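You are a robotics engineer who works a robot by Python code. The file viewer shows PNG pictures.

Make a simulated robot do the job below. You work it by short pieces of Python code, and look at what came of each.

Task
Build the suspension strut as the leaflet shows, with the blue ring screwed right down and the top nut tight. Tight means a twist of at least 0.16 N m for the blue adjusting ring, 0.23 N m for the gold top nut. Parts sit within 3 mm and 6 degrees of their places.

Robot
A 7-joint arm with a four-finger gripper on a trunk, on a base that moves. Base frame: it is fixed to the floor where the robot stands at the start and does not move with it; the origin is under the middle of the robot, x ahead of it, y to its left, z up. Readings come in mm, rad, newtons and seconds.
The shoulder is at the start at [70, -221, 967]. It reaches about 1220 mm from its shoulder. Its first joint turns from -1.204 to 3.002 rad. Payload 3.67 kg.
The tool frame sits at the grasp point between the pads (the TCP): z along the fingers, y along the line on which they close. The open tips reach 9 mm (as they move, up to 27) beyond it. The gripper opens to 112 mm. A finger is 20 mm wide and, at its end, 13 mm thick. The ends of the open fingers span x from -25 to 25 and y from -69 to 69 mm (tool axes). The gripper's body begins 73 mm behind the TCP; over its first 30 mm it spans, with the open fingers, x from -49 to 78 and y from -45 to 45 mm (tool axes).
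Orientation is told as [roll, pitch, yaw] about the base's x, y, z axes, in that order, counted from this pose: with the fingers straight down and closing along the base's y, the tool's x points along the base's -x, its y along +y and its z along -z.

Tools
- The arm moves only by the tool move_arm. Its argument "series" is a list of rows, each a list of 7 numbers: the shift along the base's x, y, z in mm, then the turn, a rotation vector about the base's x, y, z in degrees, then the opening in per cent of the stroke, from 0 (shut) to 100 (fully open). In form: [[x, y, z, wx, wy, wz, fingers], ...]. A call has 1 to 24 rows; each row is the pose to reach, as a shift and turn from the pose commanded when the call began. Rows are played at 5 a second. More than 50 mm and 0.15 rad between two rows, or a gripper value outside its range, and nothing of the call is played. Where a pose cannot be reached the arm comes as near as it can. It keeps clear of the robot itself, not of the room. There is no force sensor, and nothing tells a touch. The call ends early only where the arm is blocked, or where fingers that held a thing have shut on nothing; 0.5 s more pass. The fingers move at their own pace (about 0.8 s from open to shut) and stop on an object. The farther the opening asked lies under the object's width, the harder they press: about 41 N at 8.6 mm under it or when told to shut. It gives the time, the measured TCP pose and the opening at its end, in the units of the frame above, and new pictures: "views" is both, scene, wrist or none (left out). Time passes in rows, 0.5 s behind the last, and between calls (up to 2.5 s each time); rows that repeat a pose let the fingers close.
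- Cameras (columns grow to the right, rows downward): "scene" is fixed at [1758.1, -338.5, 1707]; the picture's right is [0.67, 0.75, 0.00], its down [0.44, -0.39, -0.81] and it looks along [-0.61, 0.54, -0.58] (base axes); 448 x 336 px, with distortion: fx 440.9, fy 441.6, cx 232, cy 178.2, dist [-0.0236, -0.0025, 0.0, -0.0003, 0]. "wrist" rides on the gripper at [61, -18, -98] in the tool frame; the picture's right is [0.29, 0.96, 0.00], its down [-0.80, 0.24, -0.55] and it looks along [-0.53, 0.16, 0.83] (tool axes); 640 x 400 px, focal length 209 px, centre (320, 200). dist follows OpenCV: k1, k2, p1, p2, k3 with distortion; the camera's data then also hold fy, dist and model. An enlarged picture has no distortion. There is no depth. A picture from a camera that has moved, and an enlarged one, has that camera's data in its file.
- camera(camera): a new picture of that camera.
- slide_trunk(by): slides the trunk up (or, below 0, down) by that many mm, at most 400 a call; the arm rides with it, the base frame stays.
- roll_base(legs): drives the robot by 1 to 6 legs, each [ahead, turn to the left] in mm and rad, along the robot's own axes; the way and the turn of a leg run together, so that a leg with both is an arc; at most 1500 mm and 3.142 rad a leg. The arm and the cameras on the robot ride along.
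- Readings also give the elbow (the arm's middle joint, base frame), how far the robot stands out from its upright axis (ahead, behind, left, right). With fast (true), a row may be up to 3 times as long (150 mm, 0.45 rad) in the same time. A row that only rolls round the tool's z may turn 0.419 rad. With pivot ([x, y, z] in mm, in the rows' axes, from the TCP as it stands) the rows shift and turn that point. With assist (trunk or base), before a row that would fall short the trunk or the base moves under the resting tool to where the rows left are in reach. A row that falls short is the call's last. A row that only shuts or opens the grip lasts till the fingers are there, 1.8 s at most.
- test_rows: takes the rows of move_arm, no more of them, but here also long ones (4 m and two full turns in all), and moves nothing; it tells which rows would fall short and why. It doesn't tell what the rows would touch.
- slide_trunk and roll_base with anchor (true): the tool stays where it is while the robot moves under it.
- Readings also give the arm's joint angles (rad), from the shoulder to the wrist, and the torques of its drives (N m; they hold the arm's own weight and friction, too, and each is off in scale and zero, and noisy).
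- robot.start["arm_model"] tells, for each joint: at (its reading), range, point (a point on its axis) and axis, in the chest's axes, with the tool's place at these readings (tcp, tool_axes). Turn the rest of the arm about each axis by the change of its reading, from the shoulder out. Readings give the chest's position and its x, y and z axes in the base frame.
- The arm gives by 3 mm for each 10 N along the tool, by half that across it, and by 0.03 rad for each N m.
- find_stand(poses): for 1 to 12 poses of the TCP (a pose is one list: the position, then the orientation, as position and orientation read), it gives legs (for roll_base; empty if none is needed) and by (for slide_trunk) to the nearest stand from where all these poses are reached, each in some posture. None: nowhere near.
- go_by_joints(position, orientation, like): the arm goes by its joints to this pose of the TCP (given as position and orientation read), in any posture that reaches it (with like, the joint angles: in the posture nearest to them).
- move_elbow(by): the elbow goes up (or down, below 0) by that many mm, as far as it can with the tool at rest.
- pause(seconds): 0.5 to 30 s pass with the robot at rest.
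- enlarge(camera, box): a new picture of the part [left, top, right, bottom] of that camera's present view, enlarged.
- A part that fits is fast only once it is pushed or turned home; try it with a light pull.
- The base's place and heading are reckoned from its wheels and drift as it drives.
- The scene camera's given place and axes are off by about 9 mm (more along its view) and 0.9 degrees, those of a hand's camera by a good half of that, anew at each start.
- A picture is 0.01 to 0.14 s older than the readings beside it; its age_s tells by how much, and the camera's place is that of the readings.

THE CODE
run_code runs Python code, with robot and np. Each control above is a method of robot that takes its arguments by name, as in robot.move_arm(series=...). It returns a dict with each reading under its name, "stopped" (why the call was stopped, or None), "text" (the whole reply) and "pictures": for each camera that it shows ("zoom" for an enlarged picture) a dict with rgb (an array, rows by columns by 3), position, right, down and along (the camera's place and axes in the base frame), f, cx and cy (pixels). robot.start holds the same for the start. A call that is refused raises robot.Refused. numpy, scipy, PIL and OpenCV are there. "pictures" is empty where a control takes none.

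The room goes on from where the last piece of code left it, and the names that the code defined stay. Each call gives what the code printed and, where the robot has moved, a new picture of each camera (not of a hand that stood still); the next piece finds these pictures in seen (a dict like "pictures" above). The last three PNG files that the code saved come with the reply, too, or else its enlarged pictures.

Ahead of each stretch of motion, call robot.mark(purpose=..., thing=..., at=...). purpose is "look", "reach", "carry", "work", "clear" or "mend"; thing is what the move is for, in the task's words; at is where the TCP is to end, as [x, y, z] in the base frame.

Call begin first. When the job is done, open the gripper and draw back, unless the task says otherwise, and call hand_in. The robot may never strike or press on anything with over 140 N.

Request:
begin()

```text
The code runs in /workdir/runs/start0.
t: 0.0
position: [462.3, 276.8, 1191.6]
orientation: [0.002, 0.001, 0.0]
grip_width: 111.9
joint angles: [2.236, 0.009, 1.785, 1.522, 2.241, 1.773, -1.482]
joint torques: [29.77, 12.77, 15.7, -5.27, -0.35, -0.31, 0.53]
elbow: [475.0, -191.6, 1291.7]
trunk travel left (down, up): [-415.0, 425.0]
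robot x, y, heading: [1.6, 3.9, 0.0]
stands out: [563.0, 280.0, 355.0, 300.0]
chest position: [0.5, -0.9, 966.9]
chest axes: [[1.0, 0.0, -0.0002], [0.0, 1.0, 0.0001], [0.0002, -0.0001, 1.0]]
at 0 s; pictures: scene, wrist
```

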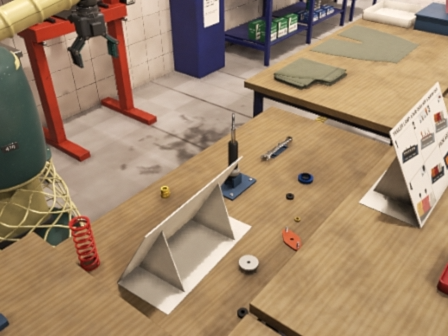

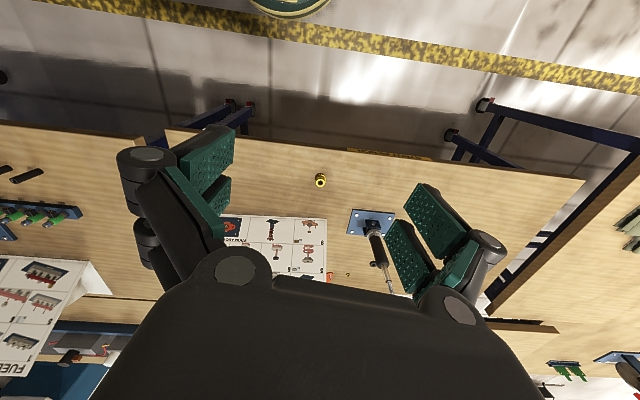

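```python
from PIL import Image
import cv2, json
print({k:v for k,v in robot.start.items() if k not in('pictures',)})
for k,p in robot.start['pictures'].items():
    print(k,{a:b for a,b in p.items() if a!='rgb'})
def sv(p,name,s=1):
    im=Image.fromarray(p['rgb'] if isinstance(p,dict) else p)
    if s!=1: im=im.resize((int(im.width*s),int(im.height*s)),Image.LANCZOS)
    im.save(name)
r=robot.enlarge(camera='wrist',box=[215,200,345,290]);print(r['text']);z=r['pictures']['zoom'];print({a:b for a,b in z.items() if a!='rgb'},z['rgb'].shape)
sv(np.ascontiguousarray(z['rgb'][::-1,::-1]),'a.png')
r=robot.enlarge(camera='scene',box=[200,100,350,212]);z1=r['pictures']['zoom'];sv(z1,'b.png')
r=robot.enlarge(camera='scene',box=[200,210,360,330]);z2=r['pictures']['zoom'];sv(z2,'c.png')
```

```text
{'stopped': None, 'text': 't: 0.0\nposition: [462.3, 276.8, 1191.6]\norientation: [0.002, 0.001, 0.0]\ngrip_width: 111.9\njoint angles: [2.236, 0.009, 1.785, 1.522, 2.241, 1.773, -1.482]\njoint torques: [29.77, 12.77, 15.7, -5.27, -0.35, -0.31, 0.53]\nelbow: [475.0, -191.6, 1291.7]\ntrunk travel left (down, up): [-415.0, 425.0]\nrobot x, y, heading: [1.6, 3.9, 0.0]\nstands out: [563.0, 280.0, 355.0, 300.0]\nchest position: [0.5, -0.9, 966.9]\nchest axes: [[1.0, 0.0, -0.0002], [0.0, 1.0, 0.0001], [0.0002, -0.0001, 1.0]]', 't': 0.0, 'position': [462.3, 276.8, 1191.6], 'orientation': [0.002, 0.001, 0.0], 'grip_width': 111.9, 'joint angles': [2.236, 0.009, 1.785, 1.522, 2.241, 1.773, -1.482], 'joint torques': [29.77, 12.77, 15.7, -5.27, -0.35, -0.31, 0.53], 'elbow': [475.0, -191.6, 1291.7], 'trunk travel left (down, up)': [-415.0, 425.0], 'robot x, y, heading': [1.6, 3.9, 0.0], 'stands out': [563.0, 280.0, 355.0, 300.0], 'chest position': [0.5, -0.9, 966.9], 'chest axes': [[1.0, 0.0, -0.0002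], [0.0, 1.0, 0.0001], [0.0002, -0.0001, 1.0]], 'arm_model': {'at': [2.23629, 0.00785, 1.78512, 1.52175, 2.2403, 1.77413, -1.48161], 'range': [[-1.15192, 2.96706], [-0.40143, 2.56563], [-2.56563, 2.56563], [0.03491, 2.51327], [-2.86234, 2.86234], [-2.00713, 2.00713], [-3.00197, 3.00197]], 'point': [[69.8, -136.1, 0.1], [69.8, -221.4, 0.1], [192.5, -222.6, 96.5], [474.2, -189.8, 327.5], [489.9, -42.0, 380.8], [461.6, 276.5, 446.8], [461.6, 276.5, 391.8]], 'axis': [[0.0, -1.0, 0.0001], [0.6176, -0.0001, -0.7865], [0.7865, -0.0079, 0.6176], [-0.6048, -0.2127, 0.7675], [-0.0867, 0.9755, 0.2021], [-0.9961, -0.0883, -0.0008], [0.0008, 0.0003, -1.0]], 'slides': [False, False, False, False, False, False, False], 'tcp': [461.7, 276.5, 225.3], 'tool_axes': [[-1.0, 0.0008, -0.0008], [0.0008, 1.0, 0.0003], [0.0008, 0.0003, -1.0]]}}
scene {'position': array([1758.1, -338.5, 1707. ]), 'right': array([0.6661, 0.7458, 0.    ]), 'down': array([ 0.4356, -0.3891, -0.8117]), 'along': array([-0.6054,  0.5407, -0.5841]), 'f': 440.9, 'cx': 232.0, 'cy': 178.2, 'fy': 441.6, 'dist': array([-0.0236, -0.0025,  0.    , -0.0003,  0.    ]), 'model': 'radial', 'age_s': 0.106}
wrist {'position': array([ 400. ,  258.3, 1288.4]), 'right': array([-2.876e-01,  9.577e-01,  6.000e-04]), 'down': array([0.7972, 0.239 , 0.5545]), 'along': array([ 0.5309,  0.16  , -0.8322]), 'f': 209.0, 'cx': 320.0, 'cy': 200.0, 'age_s': 0.115}
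4.44 times; it has an f, cx and cy of its own
{'position': array([ 400. ,  258.3, 1288.4]), 'right': array([-2.876e-01,  9.577e-01,  6.000e-04]), 'down': array([0.7972, 0.239 , 0.5545]), 'along': array([ 0.5309,  0.16  , -0.8322]), 'f': 928.7, 'cx': 497.8, 'cy': 0.0, 'age_s': 0.115} (400, 640, 3)
at 0 s; pictures: a.png, b.png, c.png
```

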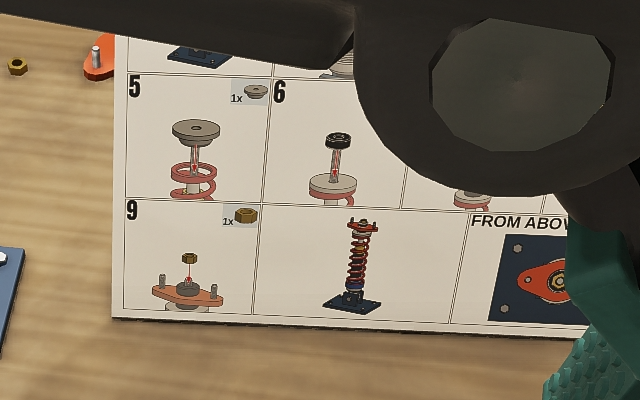

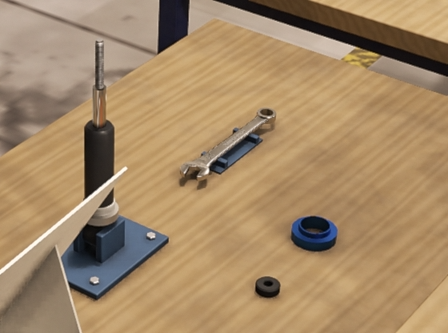

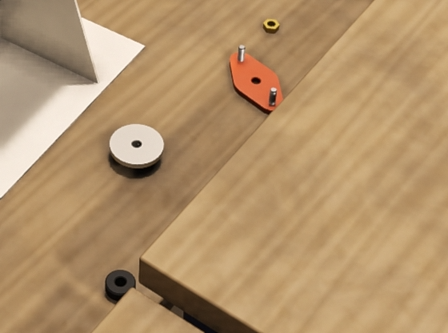

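```python
def ray(p,u,v):
    fy=p.get('fy',p['f'])
    if 'dist' in p and p['dist'] is not None:
        K=np.array([[p['f'],0,p['cx']],[0,fy,p['cy']],[0,0,1.]])
        x,y=cv2.undistortPoints(np.array([[[u,v]]],float),K,np.array(p['dist'],float))[0,0]
    else: x=(u-p['cx'])/p['f'];y=(v-p['cy'])/fy
    d=x*np.array(p['right'])+y*np.array(p['down'])+np.array(p['along'])
    return np.array(p['position'],float),d/np.linalg.norm(d)
def onz(p,u,v,z):
    o,d=ray(p,u,v);return o+d*(z-o[2])/d[2]
def tri(*obs):
    A=np.zeros((3,3));b=np.zeros(3);R=[]
    for p,u,v in obs:
        o,d=ray(p,u,v);M=np.eye(3)-np.outer(d,d);A+=M;b+=M@o;R.append((o,M))
    X=np.linalg.solve(A,b)
    return X,[round(float(np.linalg.norm(M@(X-o))),2) for o,M in R]
def proj(p,X):
    q=np.array(X,float)-p['position'];x=q@p['right']/(q@p['along']);y=q@p['down']/(q@p['along'])
    if 'dist' in p and p['dist'] is not None:
        k=p['dist'];r2=x*x+y*y;s=1+k[0]*r2+k[1]*r2*r2
        x,y=x*s+2*k[2]*x*y+k[3]*(r2+2*x*x),y*s+k[2]*(r2+2*y*y)+2*k[3]*x*y
    return np.array([p['cx']+p['f']*x,p['cy']+p.get('fy',p['f'])*y])
np.set_printoptions(precision=2,suppress=True)
S0=robot.start['pictures']['scene'];W0=robot.start['pictures']['wrist']
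print(tri((S0,165,189),(W0,320,182)))
print(tri((S0,233,114),(W0,392,293)))
def zoom(cam,box): return robot.enlarge(camera=cam,box=[int(round(b)) for b in box])['pictures']['zoom']
zw=zoom('wrist',[300,160,460,300]);sv(zw,'a.png',1.5)
zs=zoom('scene',[40,170,190,282]);sv(zs,'b.png',2)
zs2=zoom('scene',[180,105,305,205]);sv(zs2,'c.png',2)
```

```text
(array([669.96, 328.92, 763.36]), [13.13, 13.13])
(array([ 772.21,  543.27, 1015.14]), [4.61, 4.61])
at 0 s; pictures: a.png, b.png, c.png
```

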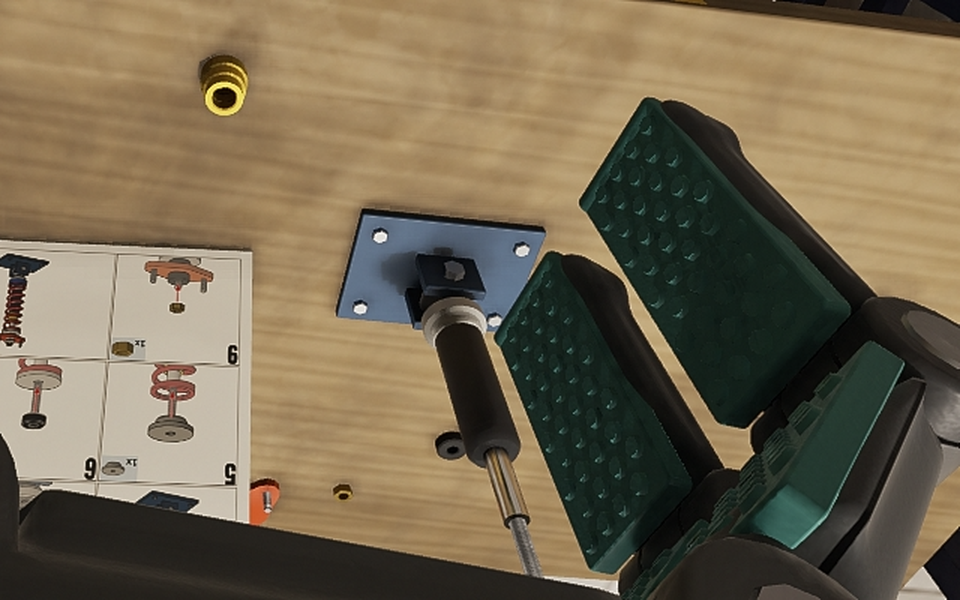

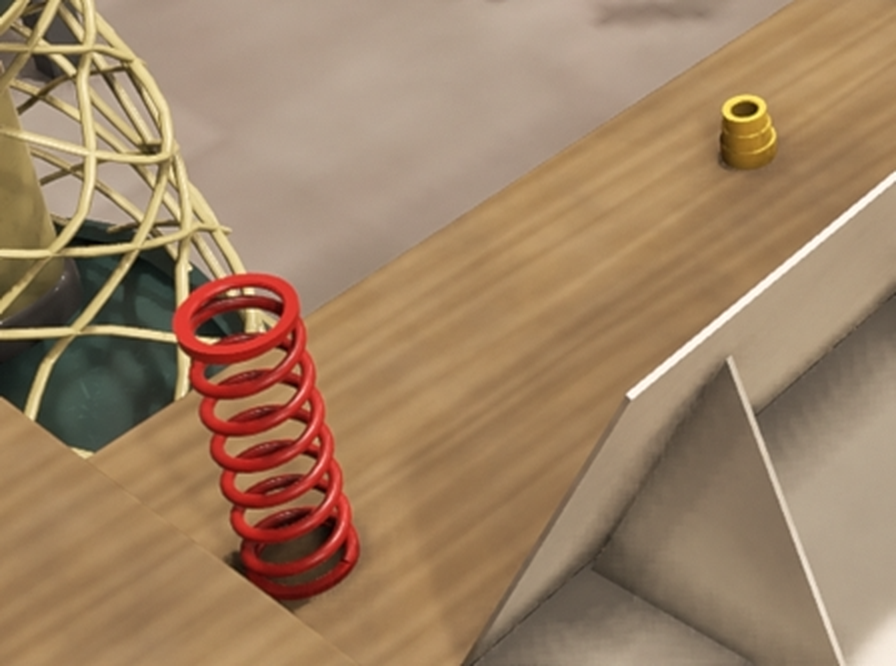

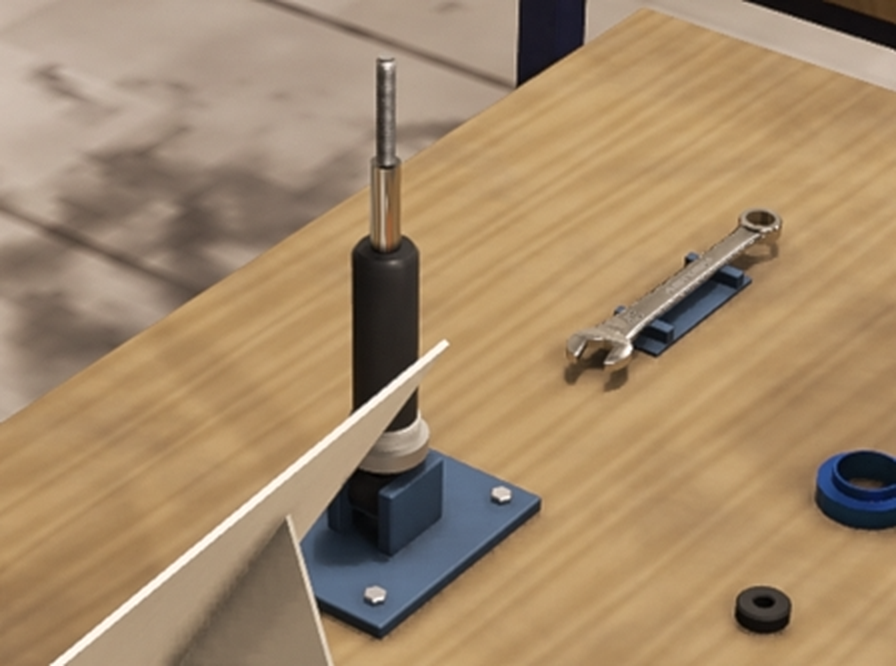

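```python
print('bolt',tri((zs2,374/2,594/2),(zw,360/1.5,308/1.5)))
print('bolt',tri((zs2,500/2,494/2),(zw,495/1.5,321/1.5)))
print('corner',tri((zs2,381/2,627/2),(zw,336/1.5,317/1.5)))
print('bush',tri((zs2,763/2,602/2),(zw,452/1.5,447/1.5)))
print('nut',tri((z2,271,24),(zw,343/1.5,493/1.5)))
print('bump',tri((zs,743/2,107/2),(zw,224/1.5,97/1.5)))
print('shoulder',tri((zs2,386/2,161/2),(zw,517/1.5,520/1.5)))
ZT=745
for n,(u,v,h) in dict(spring=(90,263,0),bump=(165,193,0),ring=(305,178,10),wrA=(265,157,15),wrB=(291,138,15),b1=(290,196,5),nut=(297,219,5),mount=(291,239,5),seat=(248,262,15),b2=(243,312,5),
   lf1=(120,281,0),lf2=(165,313,0),lf3=(251,227,0),stand=(235,186,5),e1=(100,222,0),e2=(275,107,0)).items():
    print(n,onz(S0,u,v,ZT+h))
for uv in [(326,218),(240,215),(165,129),(585,180),(490,310)]: print(uv,onz(W0,*uv,ZT))
sv(zoom('scene',[0,0,224,168]),'a.png',2)
sv(zoom('scene',[0,168,224,336]),'b.png',2)
sv(zoom('scene',[224,168,448,336]),'c.png',2)
```

```text
bolt (array([832.96, 495.09, 748.74]), [10.13, 10.13])
bolt (array([813.52, 604.55, 751.2 ]), [8.75, 8.75])
corner (array([852.08, 482.75, 743.64]), [9.76, 9.76])
bush (array([972.77, 644.31, 744.47]), [6.13, 6.13])
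nut (array([1069.87,  575.52,  738.74]), [6.77, 6.77])
bump (array([668.95, 328.54, 767.73]), [14.12, 14.12])
shoulder (array([780.65, 544.18, 970.07]), [5.38, 5.38])
spring [801.03 -46.44 745.  ]
bump [669.04 313.42 745.  ]
ring [950.45 745.15 755.  ]
wrA [756.68 730.27 760.  ]
wrB [726.23 916.39 760.  ]
b1 [982.12 628.33 750.  ]
nut [1080.32  554.06  750.  ]
mount [1130.87  468.64  750.  ]
seat [1118.71  295.03  760.  ]
b2 [1232.18  169.87  750.  ]
lf1 [920.71 -15.24 745.  ]
lf2 [1095.37   17.38  745.  ]
lf3 [1003.54  417.93  745.  ]
stand [809.52 523.29 750.  ]
e1 [655.51  64.18 745.  ]
e2 [ 461.59 1097.36  745.  ]
(326, 218) [809.62 402.44 745.  ]
(240, 215) [878.66 128.43 745.  ]
(165, 129) [651.94 -77.77 745.  ]
(585, 180) [ 455.26 1088.57  745.  ]
(490, 310) [1121.23 1330.04  745.  ]
at 0 s; pictures: a.png, b.png, c.png
```

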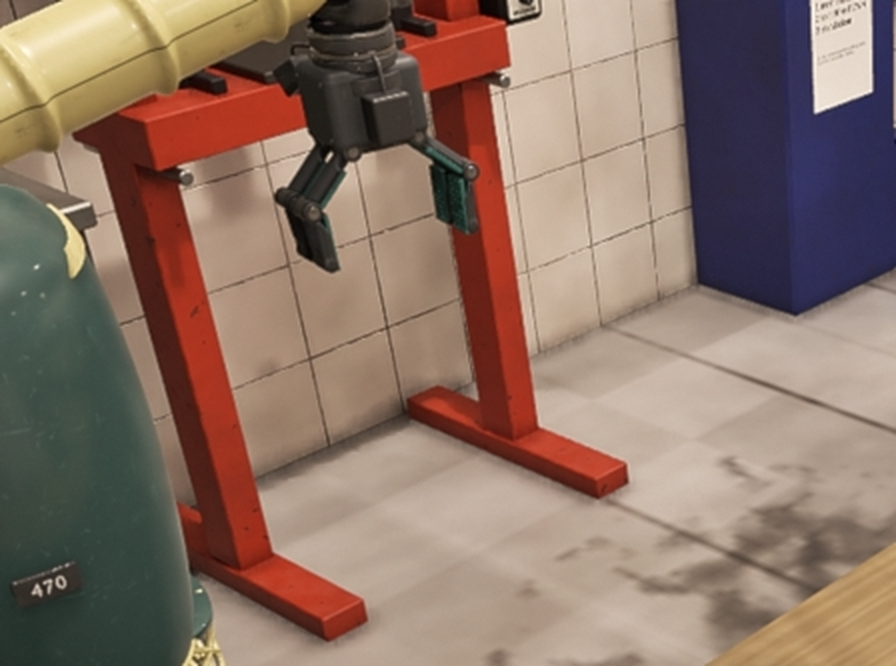

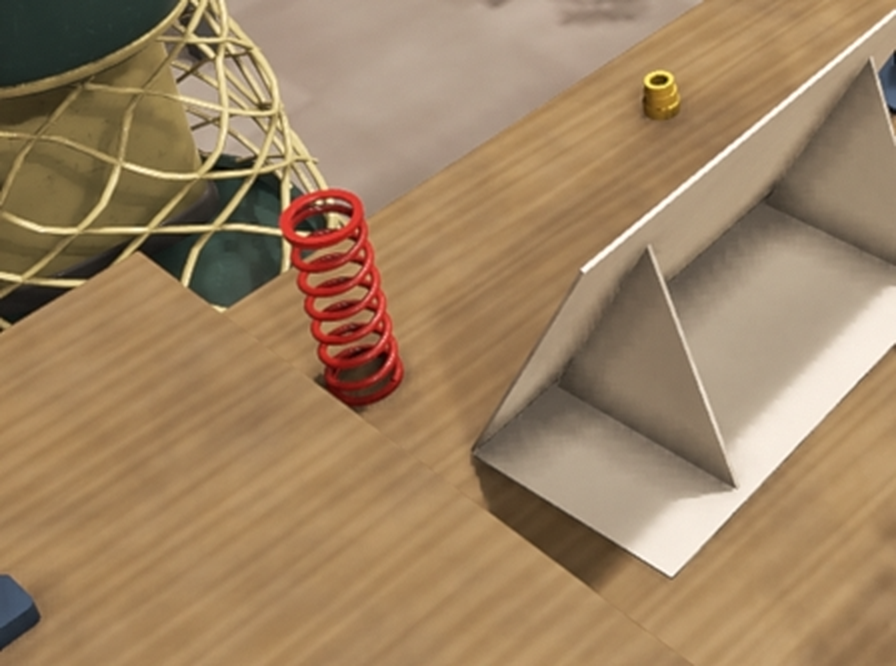

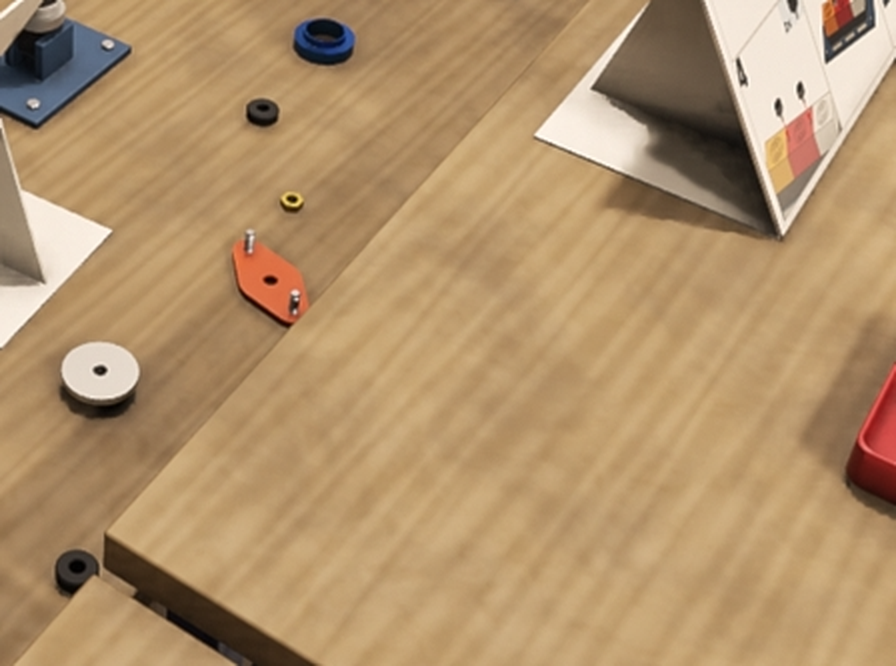

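```python
from scipy.spatial.transform import Rotation as Rot, Slerp
from scipy.optimize import least_squares
R0=np.diag([-1.,1,-1])
def Rof(o): return Rot.from_euler('xyz',o).as_matrix()@R0
def oof(R): return Rot.from_matrix(R@R0).as_euler('xyz')
def Rd(yaw,tilt=0,roll=0):
    # tilt>0: fingers lean forward (toward azimuth yaw), camera side goes DOWN/back ; tilt<0: camera side up
    return Rof(np.radians([roll,-tilt,yaw]))
Rs=Rof(robot.start['orientation']);ps=np.array(robot.start['position'])
CAMp=Rs.T@(W0['position']-ps);CAMR=Rs.T@np.c_[W0['right'],W0['down'],W0['along']]
print(CAMp,CAMR)
def camat(p,R):
    M=R@CAMR
    return dict(position=np.array(p)+R@CAMp,right=M[:,0],down=M[:,1],along=M[:,2],f=209.,cx=320.,cy=200.)
for z in (930,960,990): print(z,onz(S0,242,157,z),onz(S0,146,236,z))
L=[(810,402,745),(915,-15,745),(895,420,965),(995,0,965),(785,545,1015),(785,545,750),(801,-46,745),(669,320,745),(950,745,745)]
for p,yaw,t in [((560,220,1160),0,25),((600,220,1160),0,30),((600,250,1160),0,35),((560,277,1190),0,35),((560,277,1190),-10,35)]:
    c=camat(p,Rd(yaw,t));print(p,yaw,t,[tuple(proj(c,x).round()) for x in L])
```

```text
[ 62.4  -18.31 -96.77] [[ 0.29 -0.8  -0.53]
 [ 0.96  0.24  0.16]
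 [ 0.   -0.55  0.83]]
930 [886.92 482.93 930.  ] [994.69  48.7  930.  ]
960 [920.56 451.21 960.  ] [1024.17   33.75  960.  ]
990 [954.19 419.5  990.  ] [1053.64   18.8   990.  ]
(560, 220, 1160) 0 25 [(np.float64(378.0), np.float64(134.0)), (np.float64(226.0), np.float64(119.0)), (np.float64(370.0), np.float64(219.0)), (np.float64(205.0), np.float64(198.0)), (np.float64(451.0), np.float64(232.0)), (np.float64(431.0), np.float64(143.0)), (np.float64(207.0), np.float64(76.0)), (np.float64(376.0), np.float64(72.0)), (np.float64(447.0), np.float64(191.0))]
(600, 220, 1160) 0 30 [(np.float64(393.0), np.float64(106.0)), (np.float64(227.0), np.float64(88.0)), (np.float64(382.0), np.float64(199.0)), (np.float64(206.0), np.float64(175.0)), (np.float64(471.0), np.float64(214.0)), (np.float64(451.0), np.float64(117.0)), (np.float64(204.0), np.float64(36.0)), (np.float64(396.0), np.float64(29.0)), (np.float64(463.0), np.float64(172.0))]
(600, 250, 1160) 0 35 [(np.float64(391.0), np.float64(84.0)), (np.float64(216.0), np.float64(64.0)), (np.float64(374.0), np.float64(184.0)), (np.float64(197.0), np.float64(157.0)), (np.float64(462.0), np.float64(201.0)), (np.float64(452.0), np.float64(97.0)), (np.float64(186.0), np.float64(5.0)), (np.float64(392.0), np.float64(-4.0)), (np.float64(464.0), np.float64(156.0))]
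(560, 277, 1190) 0 35 [(np.float64(373.0), np.float64(85.0)), (np.float64(212.0), np.float64(67.0)), (np.float64(358.0), np.float64(177.0)), (np.float64(196.0), np.float64(153.0)), (np.float64(433.0), np.float64(191.0)), (np.float64(429.0), np.float64(97.0)), (np.float64(185.0), np.float64(14.0)), (np.float64(368.0), np.float64(8.0)), (np.float64(446.0), np.float64(152.0))]
(560, 277, 1190) -10 35 [(np.float64(393.0), np.float64(82.0)), (np.float64(239.0), np.float64(89.0)), (np.float64(384.0), np.float64(178.0)), (np.float64(229.0), np.float64(168.0)), (np.float64(469.0), np.float64(185.0)), (np.float64(457.0), np.float64(85.0)), (np.float64(213.0), np.float64(46.0)), (np.float64(379.0), np.float64(6.0)), (np.float64(485.0), np.float64(143.0))]
at 0 s; pictures: none, as the robot has not moved
```

```python
class St: pass
st=St();st.p=ps.copy();st.R=Rd(0);st.g=100;st.last=robot.start;LOG=[]
def rows_to(poses):
    return [[*(np.array(p)-st.p),*np.degrees(Rot.from_matrix(R@st.R.T).as_rotvec()),float(g)] for p,R,g in poses]
def interp(wps,step=40,ang=0.13,start=None):
    p0,Ra,g0=start or (st.p,st.R,st.g);out=[]
    for w in wps:
        p,R,g=w[:3];p=np.array(p,float) if p is not None else p0;R=Ra if R is None else R;g=g0 if g is None else g
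        s=w[3] if len(w)>3 else step
        rv=Rot.from_matrix(R@Ra.T).as_rotvec()
        n=max(1,int(np.ceil(max(np.linalg.norm(p-p0)/s,np.linalg.norm(rv)/ang)-1e-9)))
        for i in range(1,n+1):
            t=i/n;out.append((p0+(p-p0)*t,Rot.from_rotvec(rv*t).as_matrix()@Ra,g0+(g-g0)*t))
        p0,Ra,g0=p,R,g
    return out
def show(r):
    print('t',r['t'],'pos',r['position'],'ori',np.degrees(r['orientation']).round(2),'w',r['grip_width'],'stop',r['stopped'])
    print('  q',r['joint angles'],'tau',r['joint torques'],'elbow',r['elbow'],'chest',r['chest position'])
def play(poses,views='none',quiet=False):
    n=int(np.ceil(len(poses)/24));k=int(np.ceil(len(poses)/n))
    for i in range(0,len(poses),k):
        ch=poses[i:i+k];last=i+k>=len(poses)
        kw=dict(views=views) if (last and views!='none') else {}
        r=robot.move_arm(series=[[float(x) for x in row] for row in rows_to(ch)],**kw)
        st.last=r;LOG.append(r)
        if r['stopped']:
            print('STOPPED',r['text']);st.p=np.array(r['position']);st.R=Rof(r['orientation']);st.g=ch[-1][2];raise RuntimeError('stopped')
        st.p,st.R,st.g=np.array(ch[-1][0],float),ch[-1][1],ch[-1][2]
    if not quiet:
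        show(r);print('  err',np.array(r['position'])-st.p,np.degrees(Rot.from_matrix(Rof(r['orientation'])@st.R.T).as_rotvec()))
    return r
robot.mark(purpose='look',thing='leaflet',at=[610,230,1180])
r=play(interp([((610,230,1180),Rd(-6,40),100)]),'both');W1=r['pictures']['wrist'];print(r['text'])
sv(np.ascontiguousarray(W1['rgb'][::-1,::-1]),'a.png',2)
```

```text
t 1.7 pos [609.6, 229.1, 1181.0] ori [  0.34 -39.76  -6.25] w 111.9 stop None
  q [2.349, 0.099, 1.559, 1.676, 1.658, 1.621, -1.48] tau [30.48, 11.72, 14.51, -6.5, -1.66, -0.34, 0.82] elbow [440.4, -235.5, 1332.9] chest [0.3, -0.8, 967.0]
  err [-0.4 -0.9  1. ] [ 0.29  0.21 -0.02]
t: 1.7
position: [609.6, 229.1, 1181.0]
orientation: [0.006, -0.694, -0.109]
grip_width: 111.9
joint angles: [2.349, 0.099, 1.559, 1.676, 1.658, 1.621, -1.48]
joint torques: [30.48, 11.72, 14.51, -6.5, -1.66, -0.34, 0.82]
elbow: [440.4, -235.5, 1332.9]
joints allow a turn about the tool's z of: [4.538, -1.396]
trunk travel left (down, up): [-415.0, 425.0]
robot x, y, heading: [1.6, 3.9, 0.0]
stands out: [643.0, 280.0, 312.0, 308.0]
chest position: [0.3, -0.8, 967.0]
chest axes: [[1.0, 0.0001, 0.0], [-0.0001, 1.0, -0.0001], [0.0, 0.0001, 1.0]]
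at 2 s; pictures: scene, wrist, a.png
```

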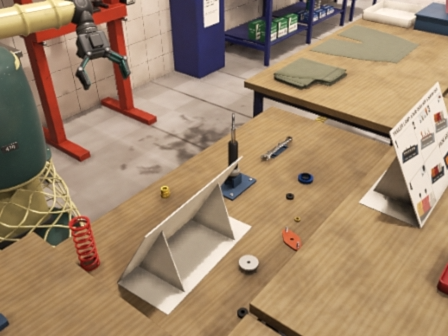

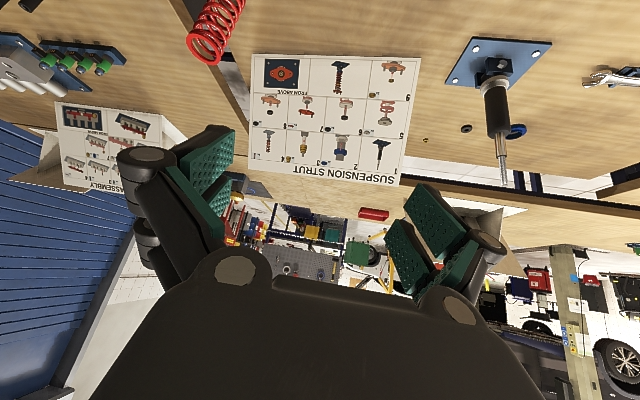

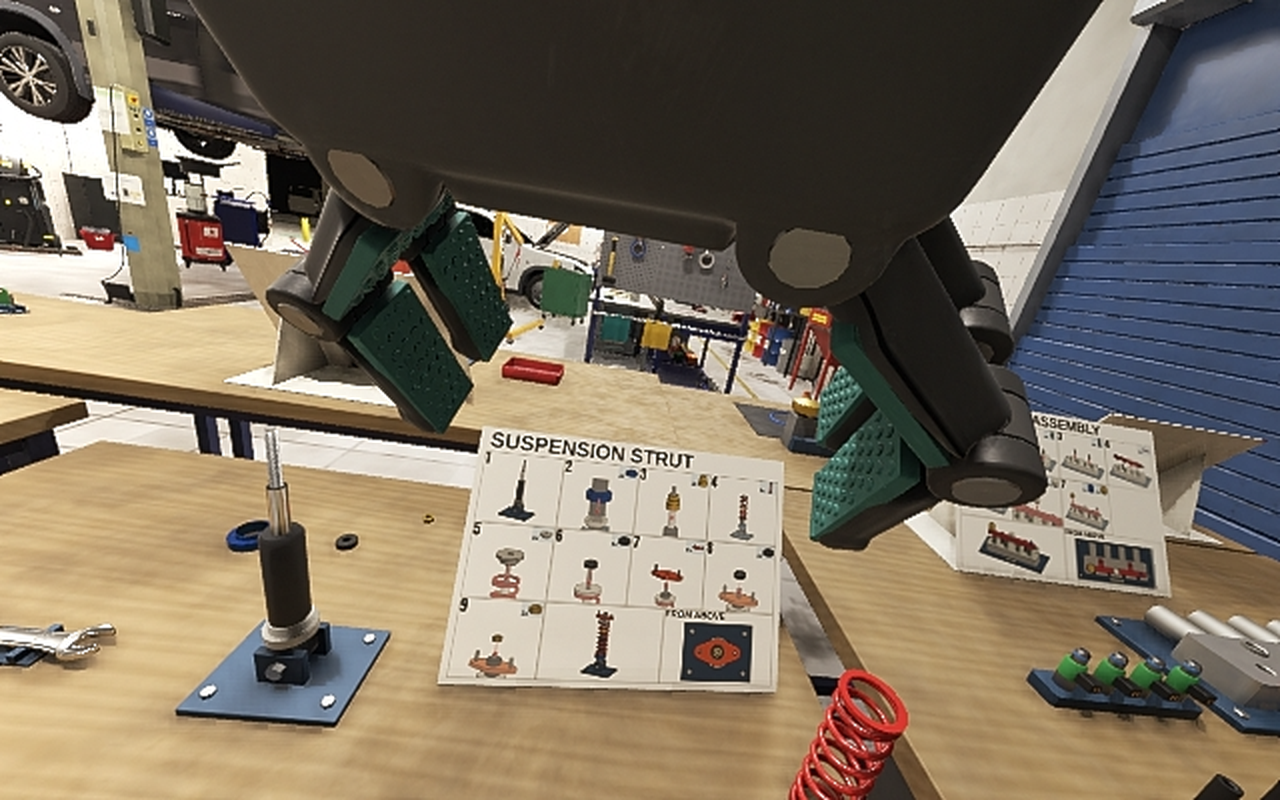

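```python
fl=lambda p:np.ascontiguousarray(p['rgb'][::-1,::-1])
za=zoom('wrist',[310,115,416,181]);sv(fl(za),'a.png',2)
zb=zoom('wrist',[240,95,346,165]);sv(fl(zb),'b.png',2)
zc=zoom('wrist',[250,48,356,114]);sv(fl(zc),'c.png',2)
```

```text
at 2 s; pictures: a.png, b.png, c.png
```

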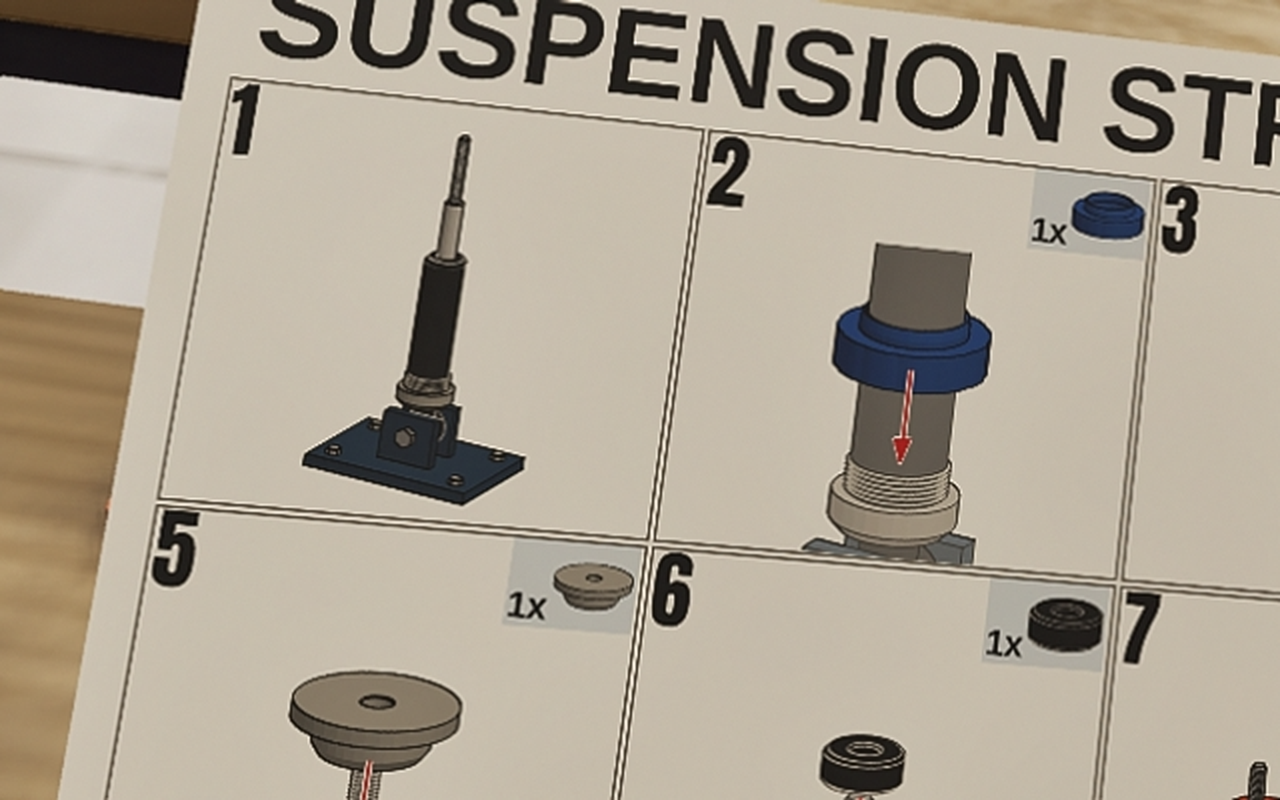

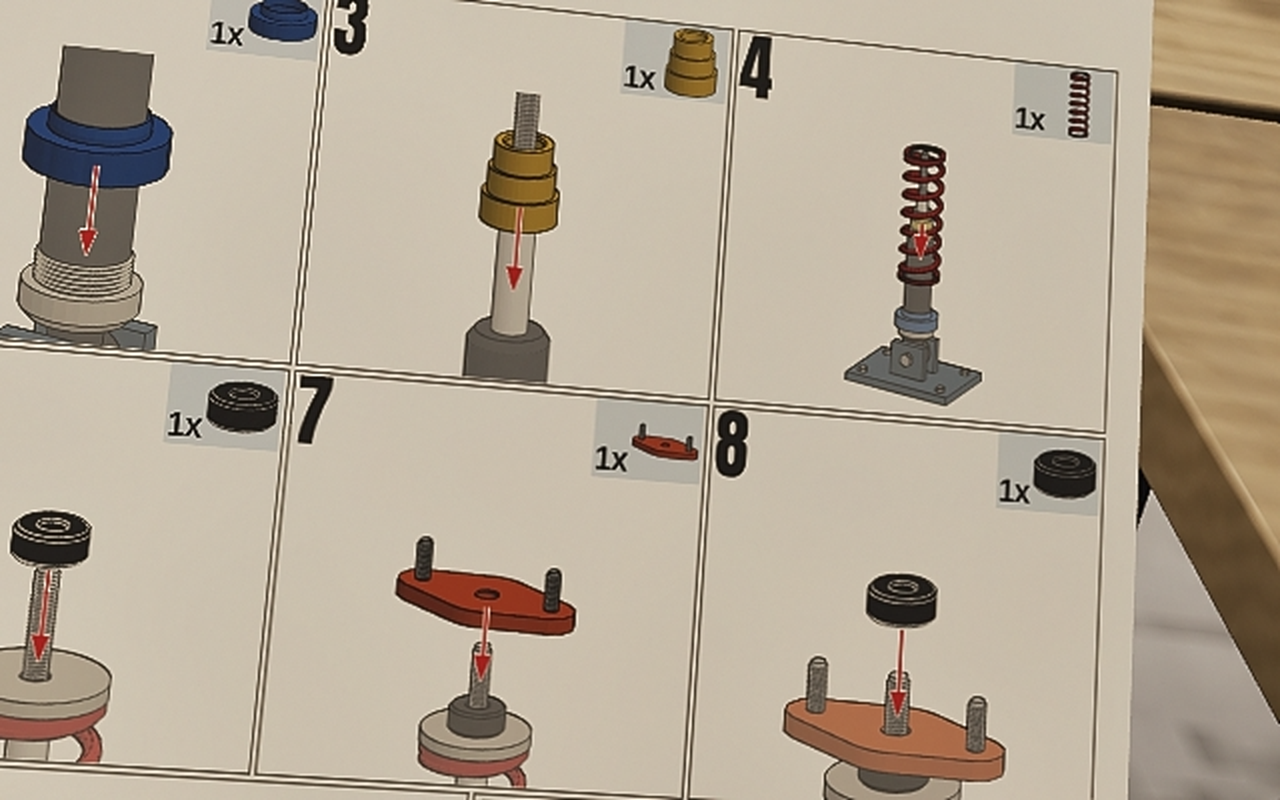

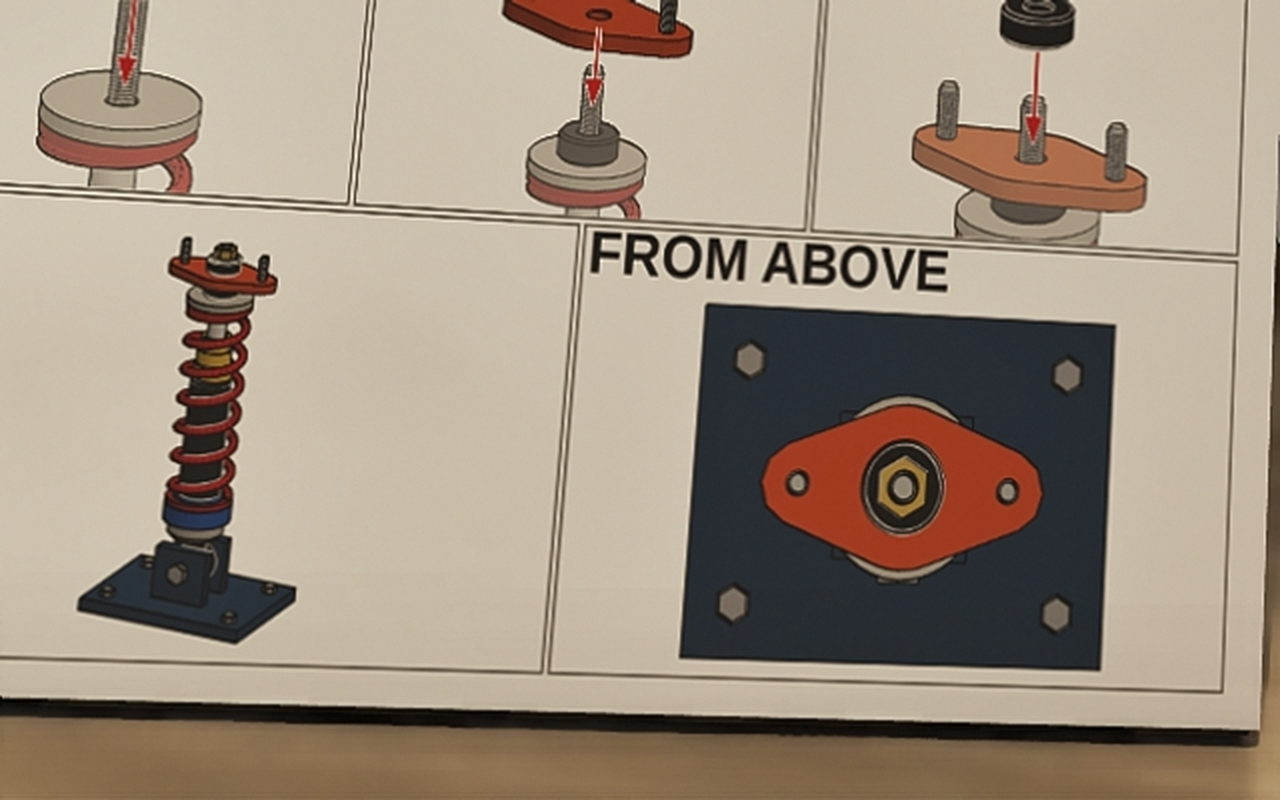

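```python
w1a=zoom('wrist',[440,28,560,103]);sv(w1a,'a.png',2)
w1b=zoom('wrist',[415,115,540,193]);sv(w1b,'b.png',2)
w1c=zoom('wrist',[165,0,271,70]);sv(w1c,'c.png',2)
```

```text
at 2 s; pictures: a.png, b.png, c.png
```

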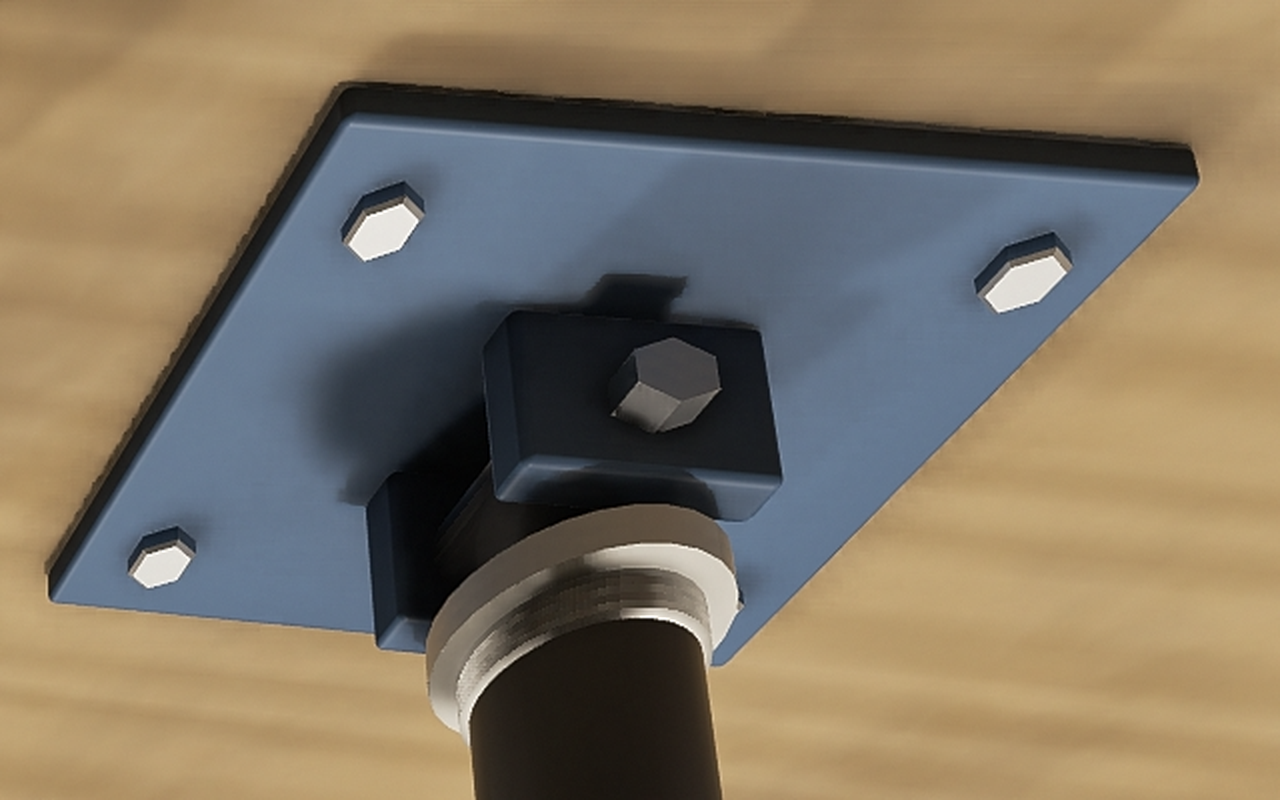

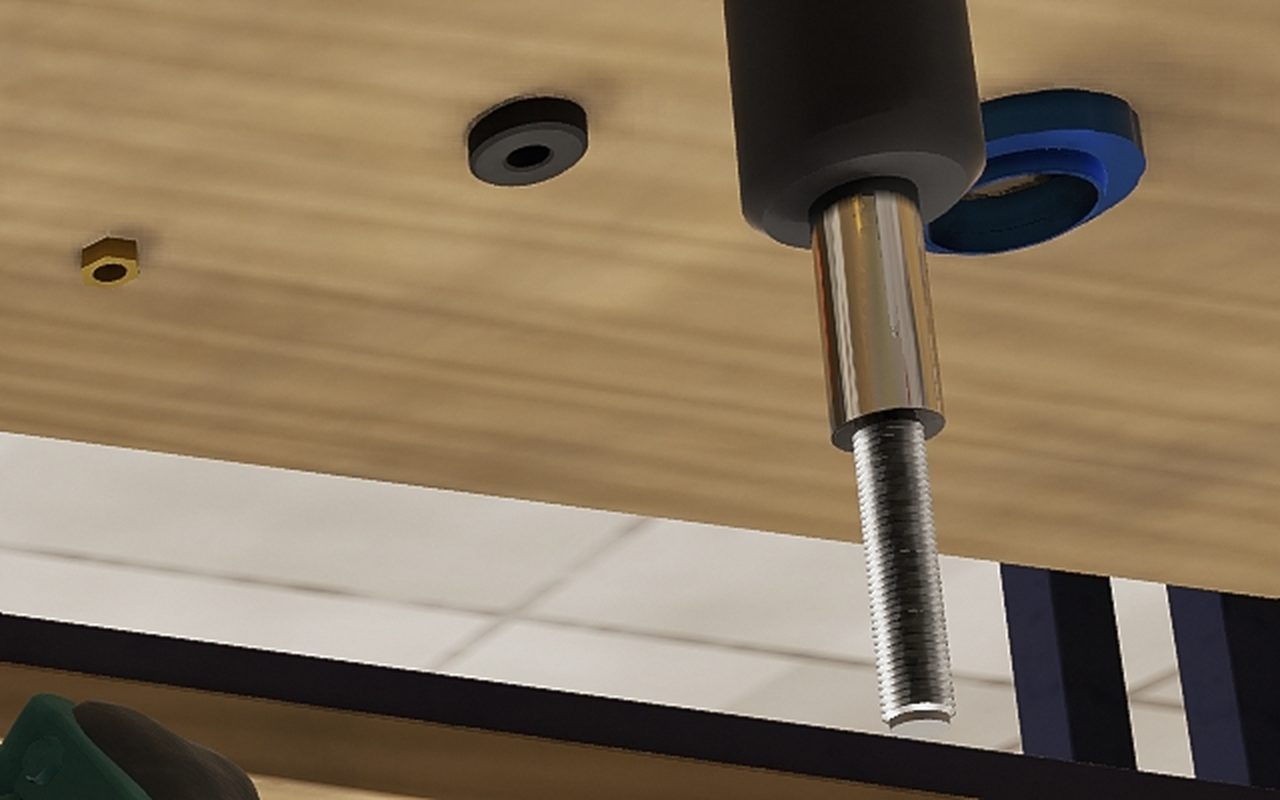

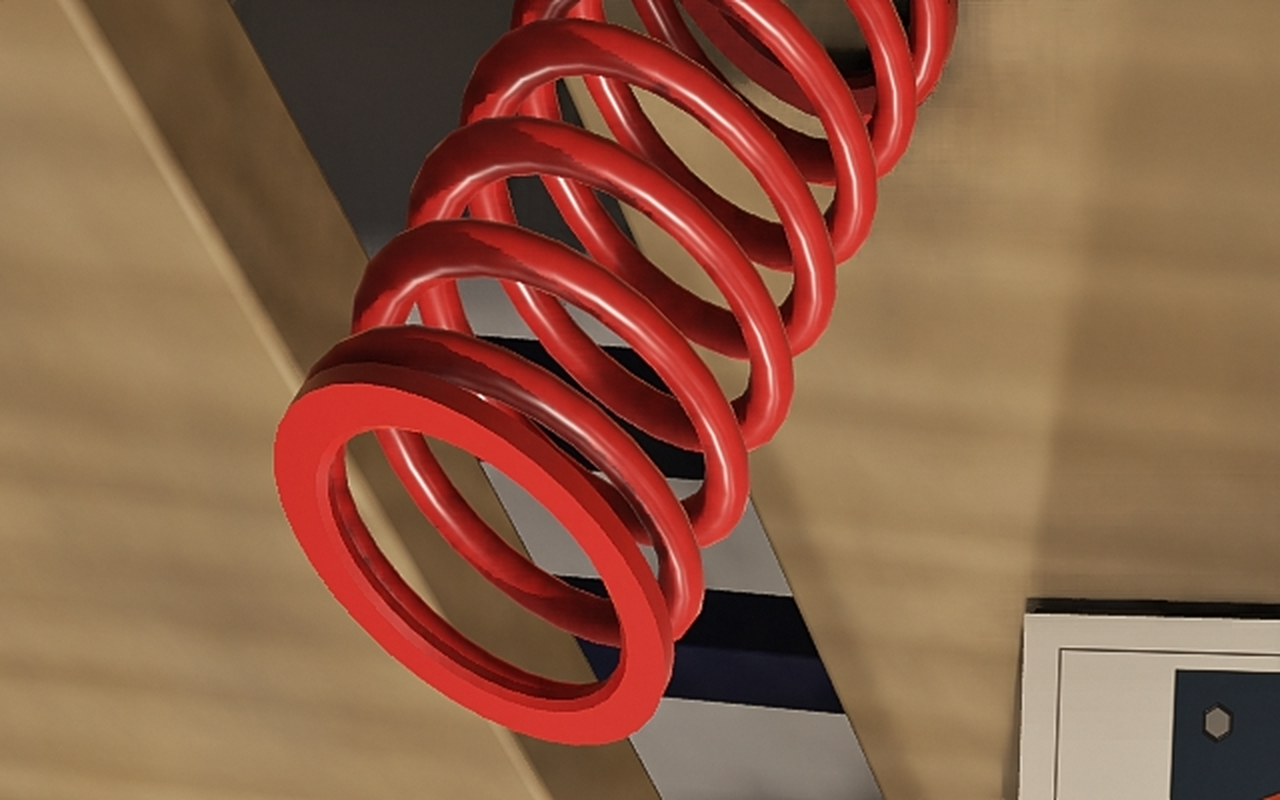

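```python
def zc_(cam,u,v,w=None):
    w=w or (74 if cam=='scene' else 106);h=w*(.75 if cam=='scene' else .625)
    W,H=(448,336) if cam=='scene' else (640,400)
    u=min(max(u,w/2),W-w/2);v=min(max(v,h/2),H-h/2)
    return zoom(cam,[u-w/2,v-h/2,u+w/2,v+h/2])
SZ={n:zc_('scene',*uv) for n,uv in dict(top=(234,135),base=(234,180),ring=(298,187),mount=(292,232),seat=(248,263),b2=(243,308),bump=(165,191),spring=(86,243),wrench=(278,148),grip=(100,62)).items()}
def mont(L,name,cols=2,s=1.5):
    A=[x['rgb'] if isinstance(x,dict) else x for x in L]
    while len(A)%cols:A.append(np.zeros_like(A[0]))
    sv(np.vstack([np.hstack(A[i:i+cols]) for i in range(0,len(A),cols)]),name,s)
mont([SZ[k] for k in('top','base','ring','mount')],'a.png')
mont([SZ[k] for k in('seat','b2','bump','spring')],'b.png')
mont([SZ[k] for k in('wrench','grip')],'c.png')
```

```text
at 2 s; pictures: a.png, b.png, c.png
```

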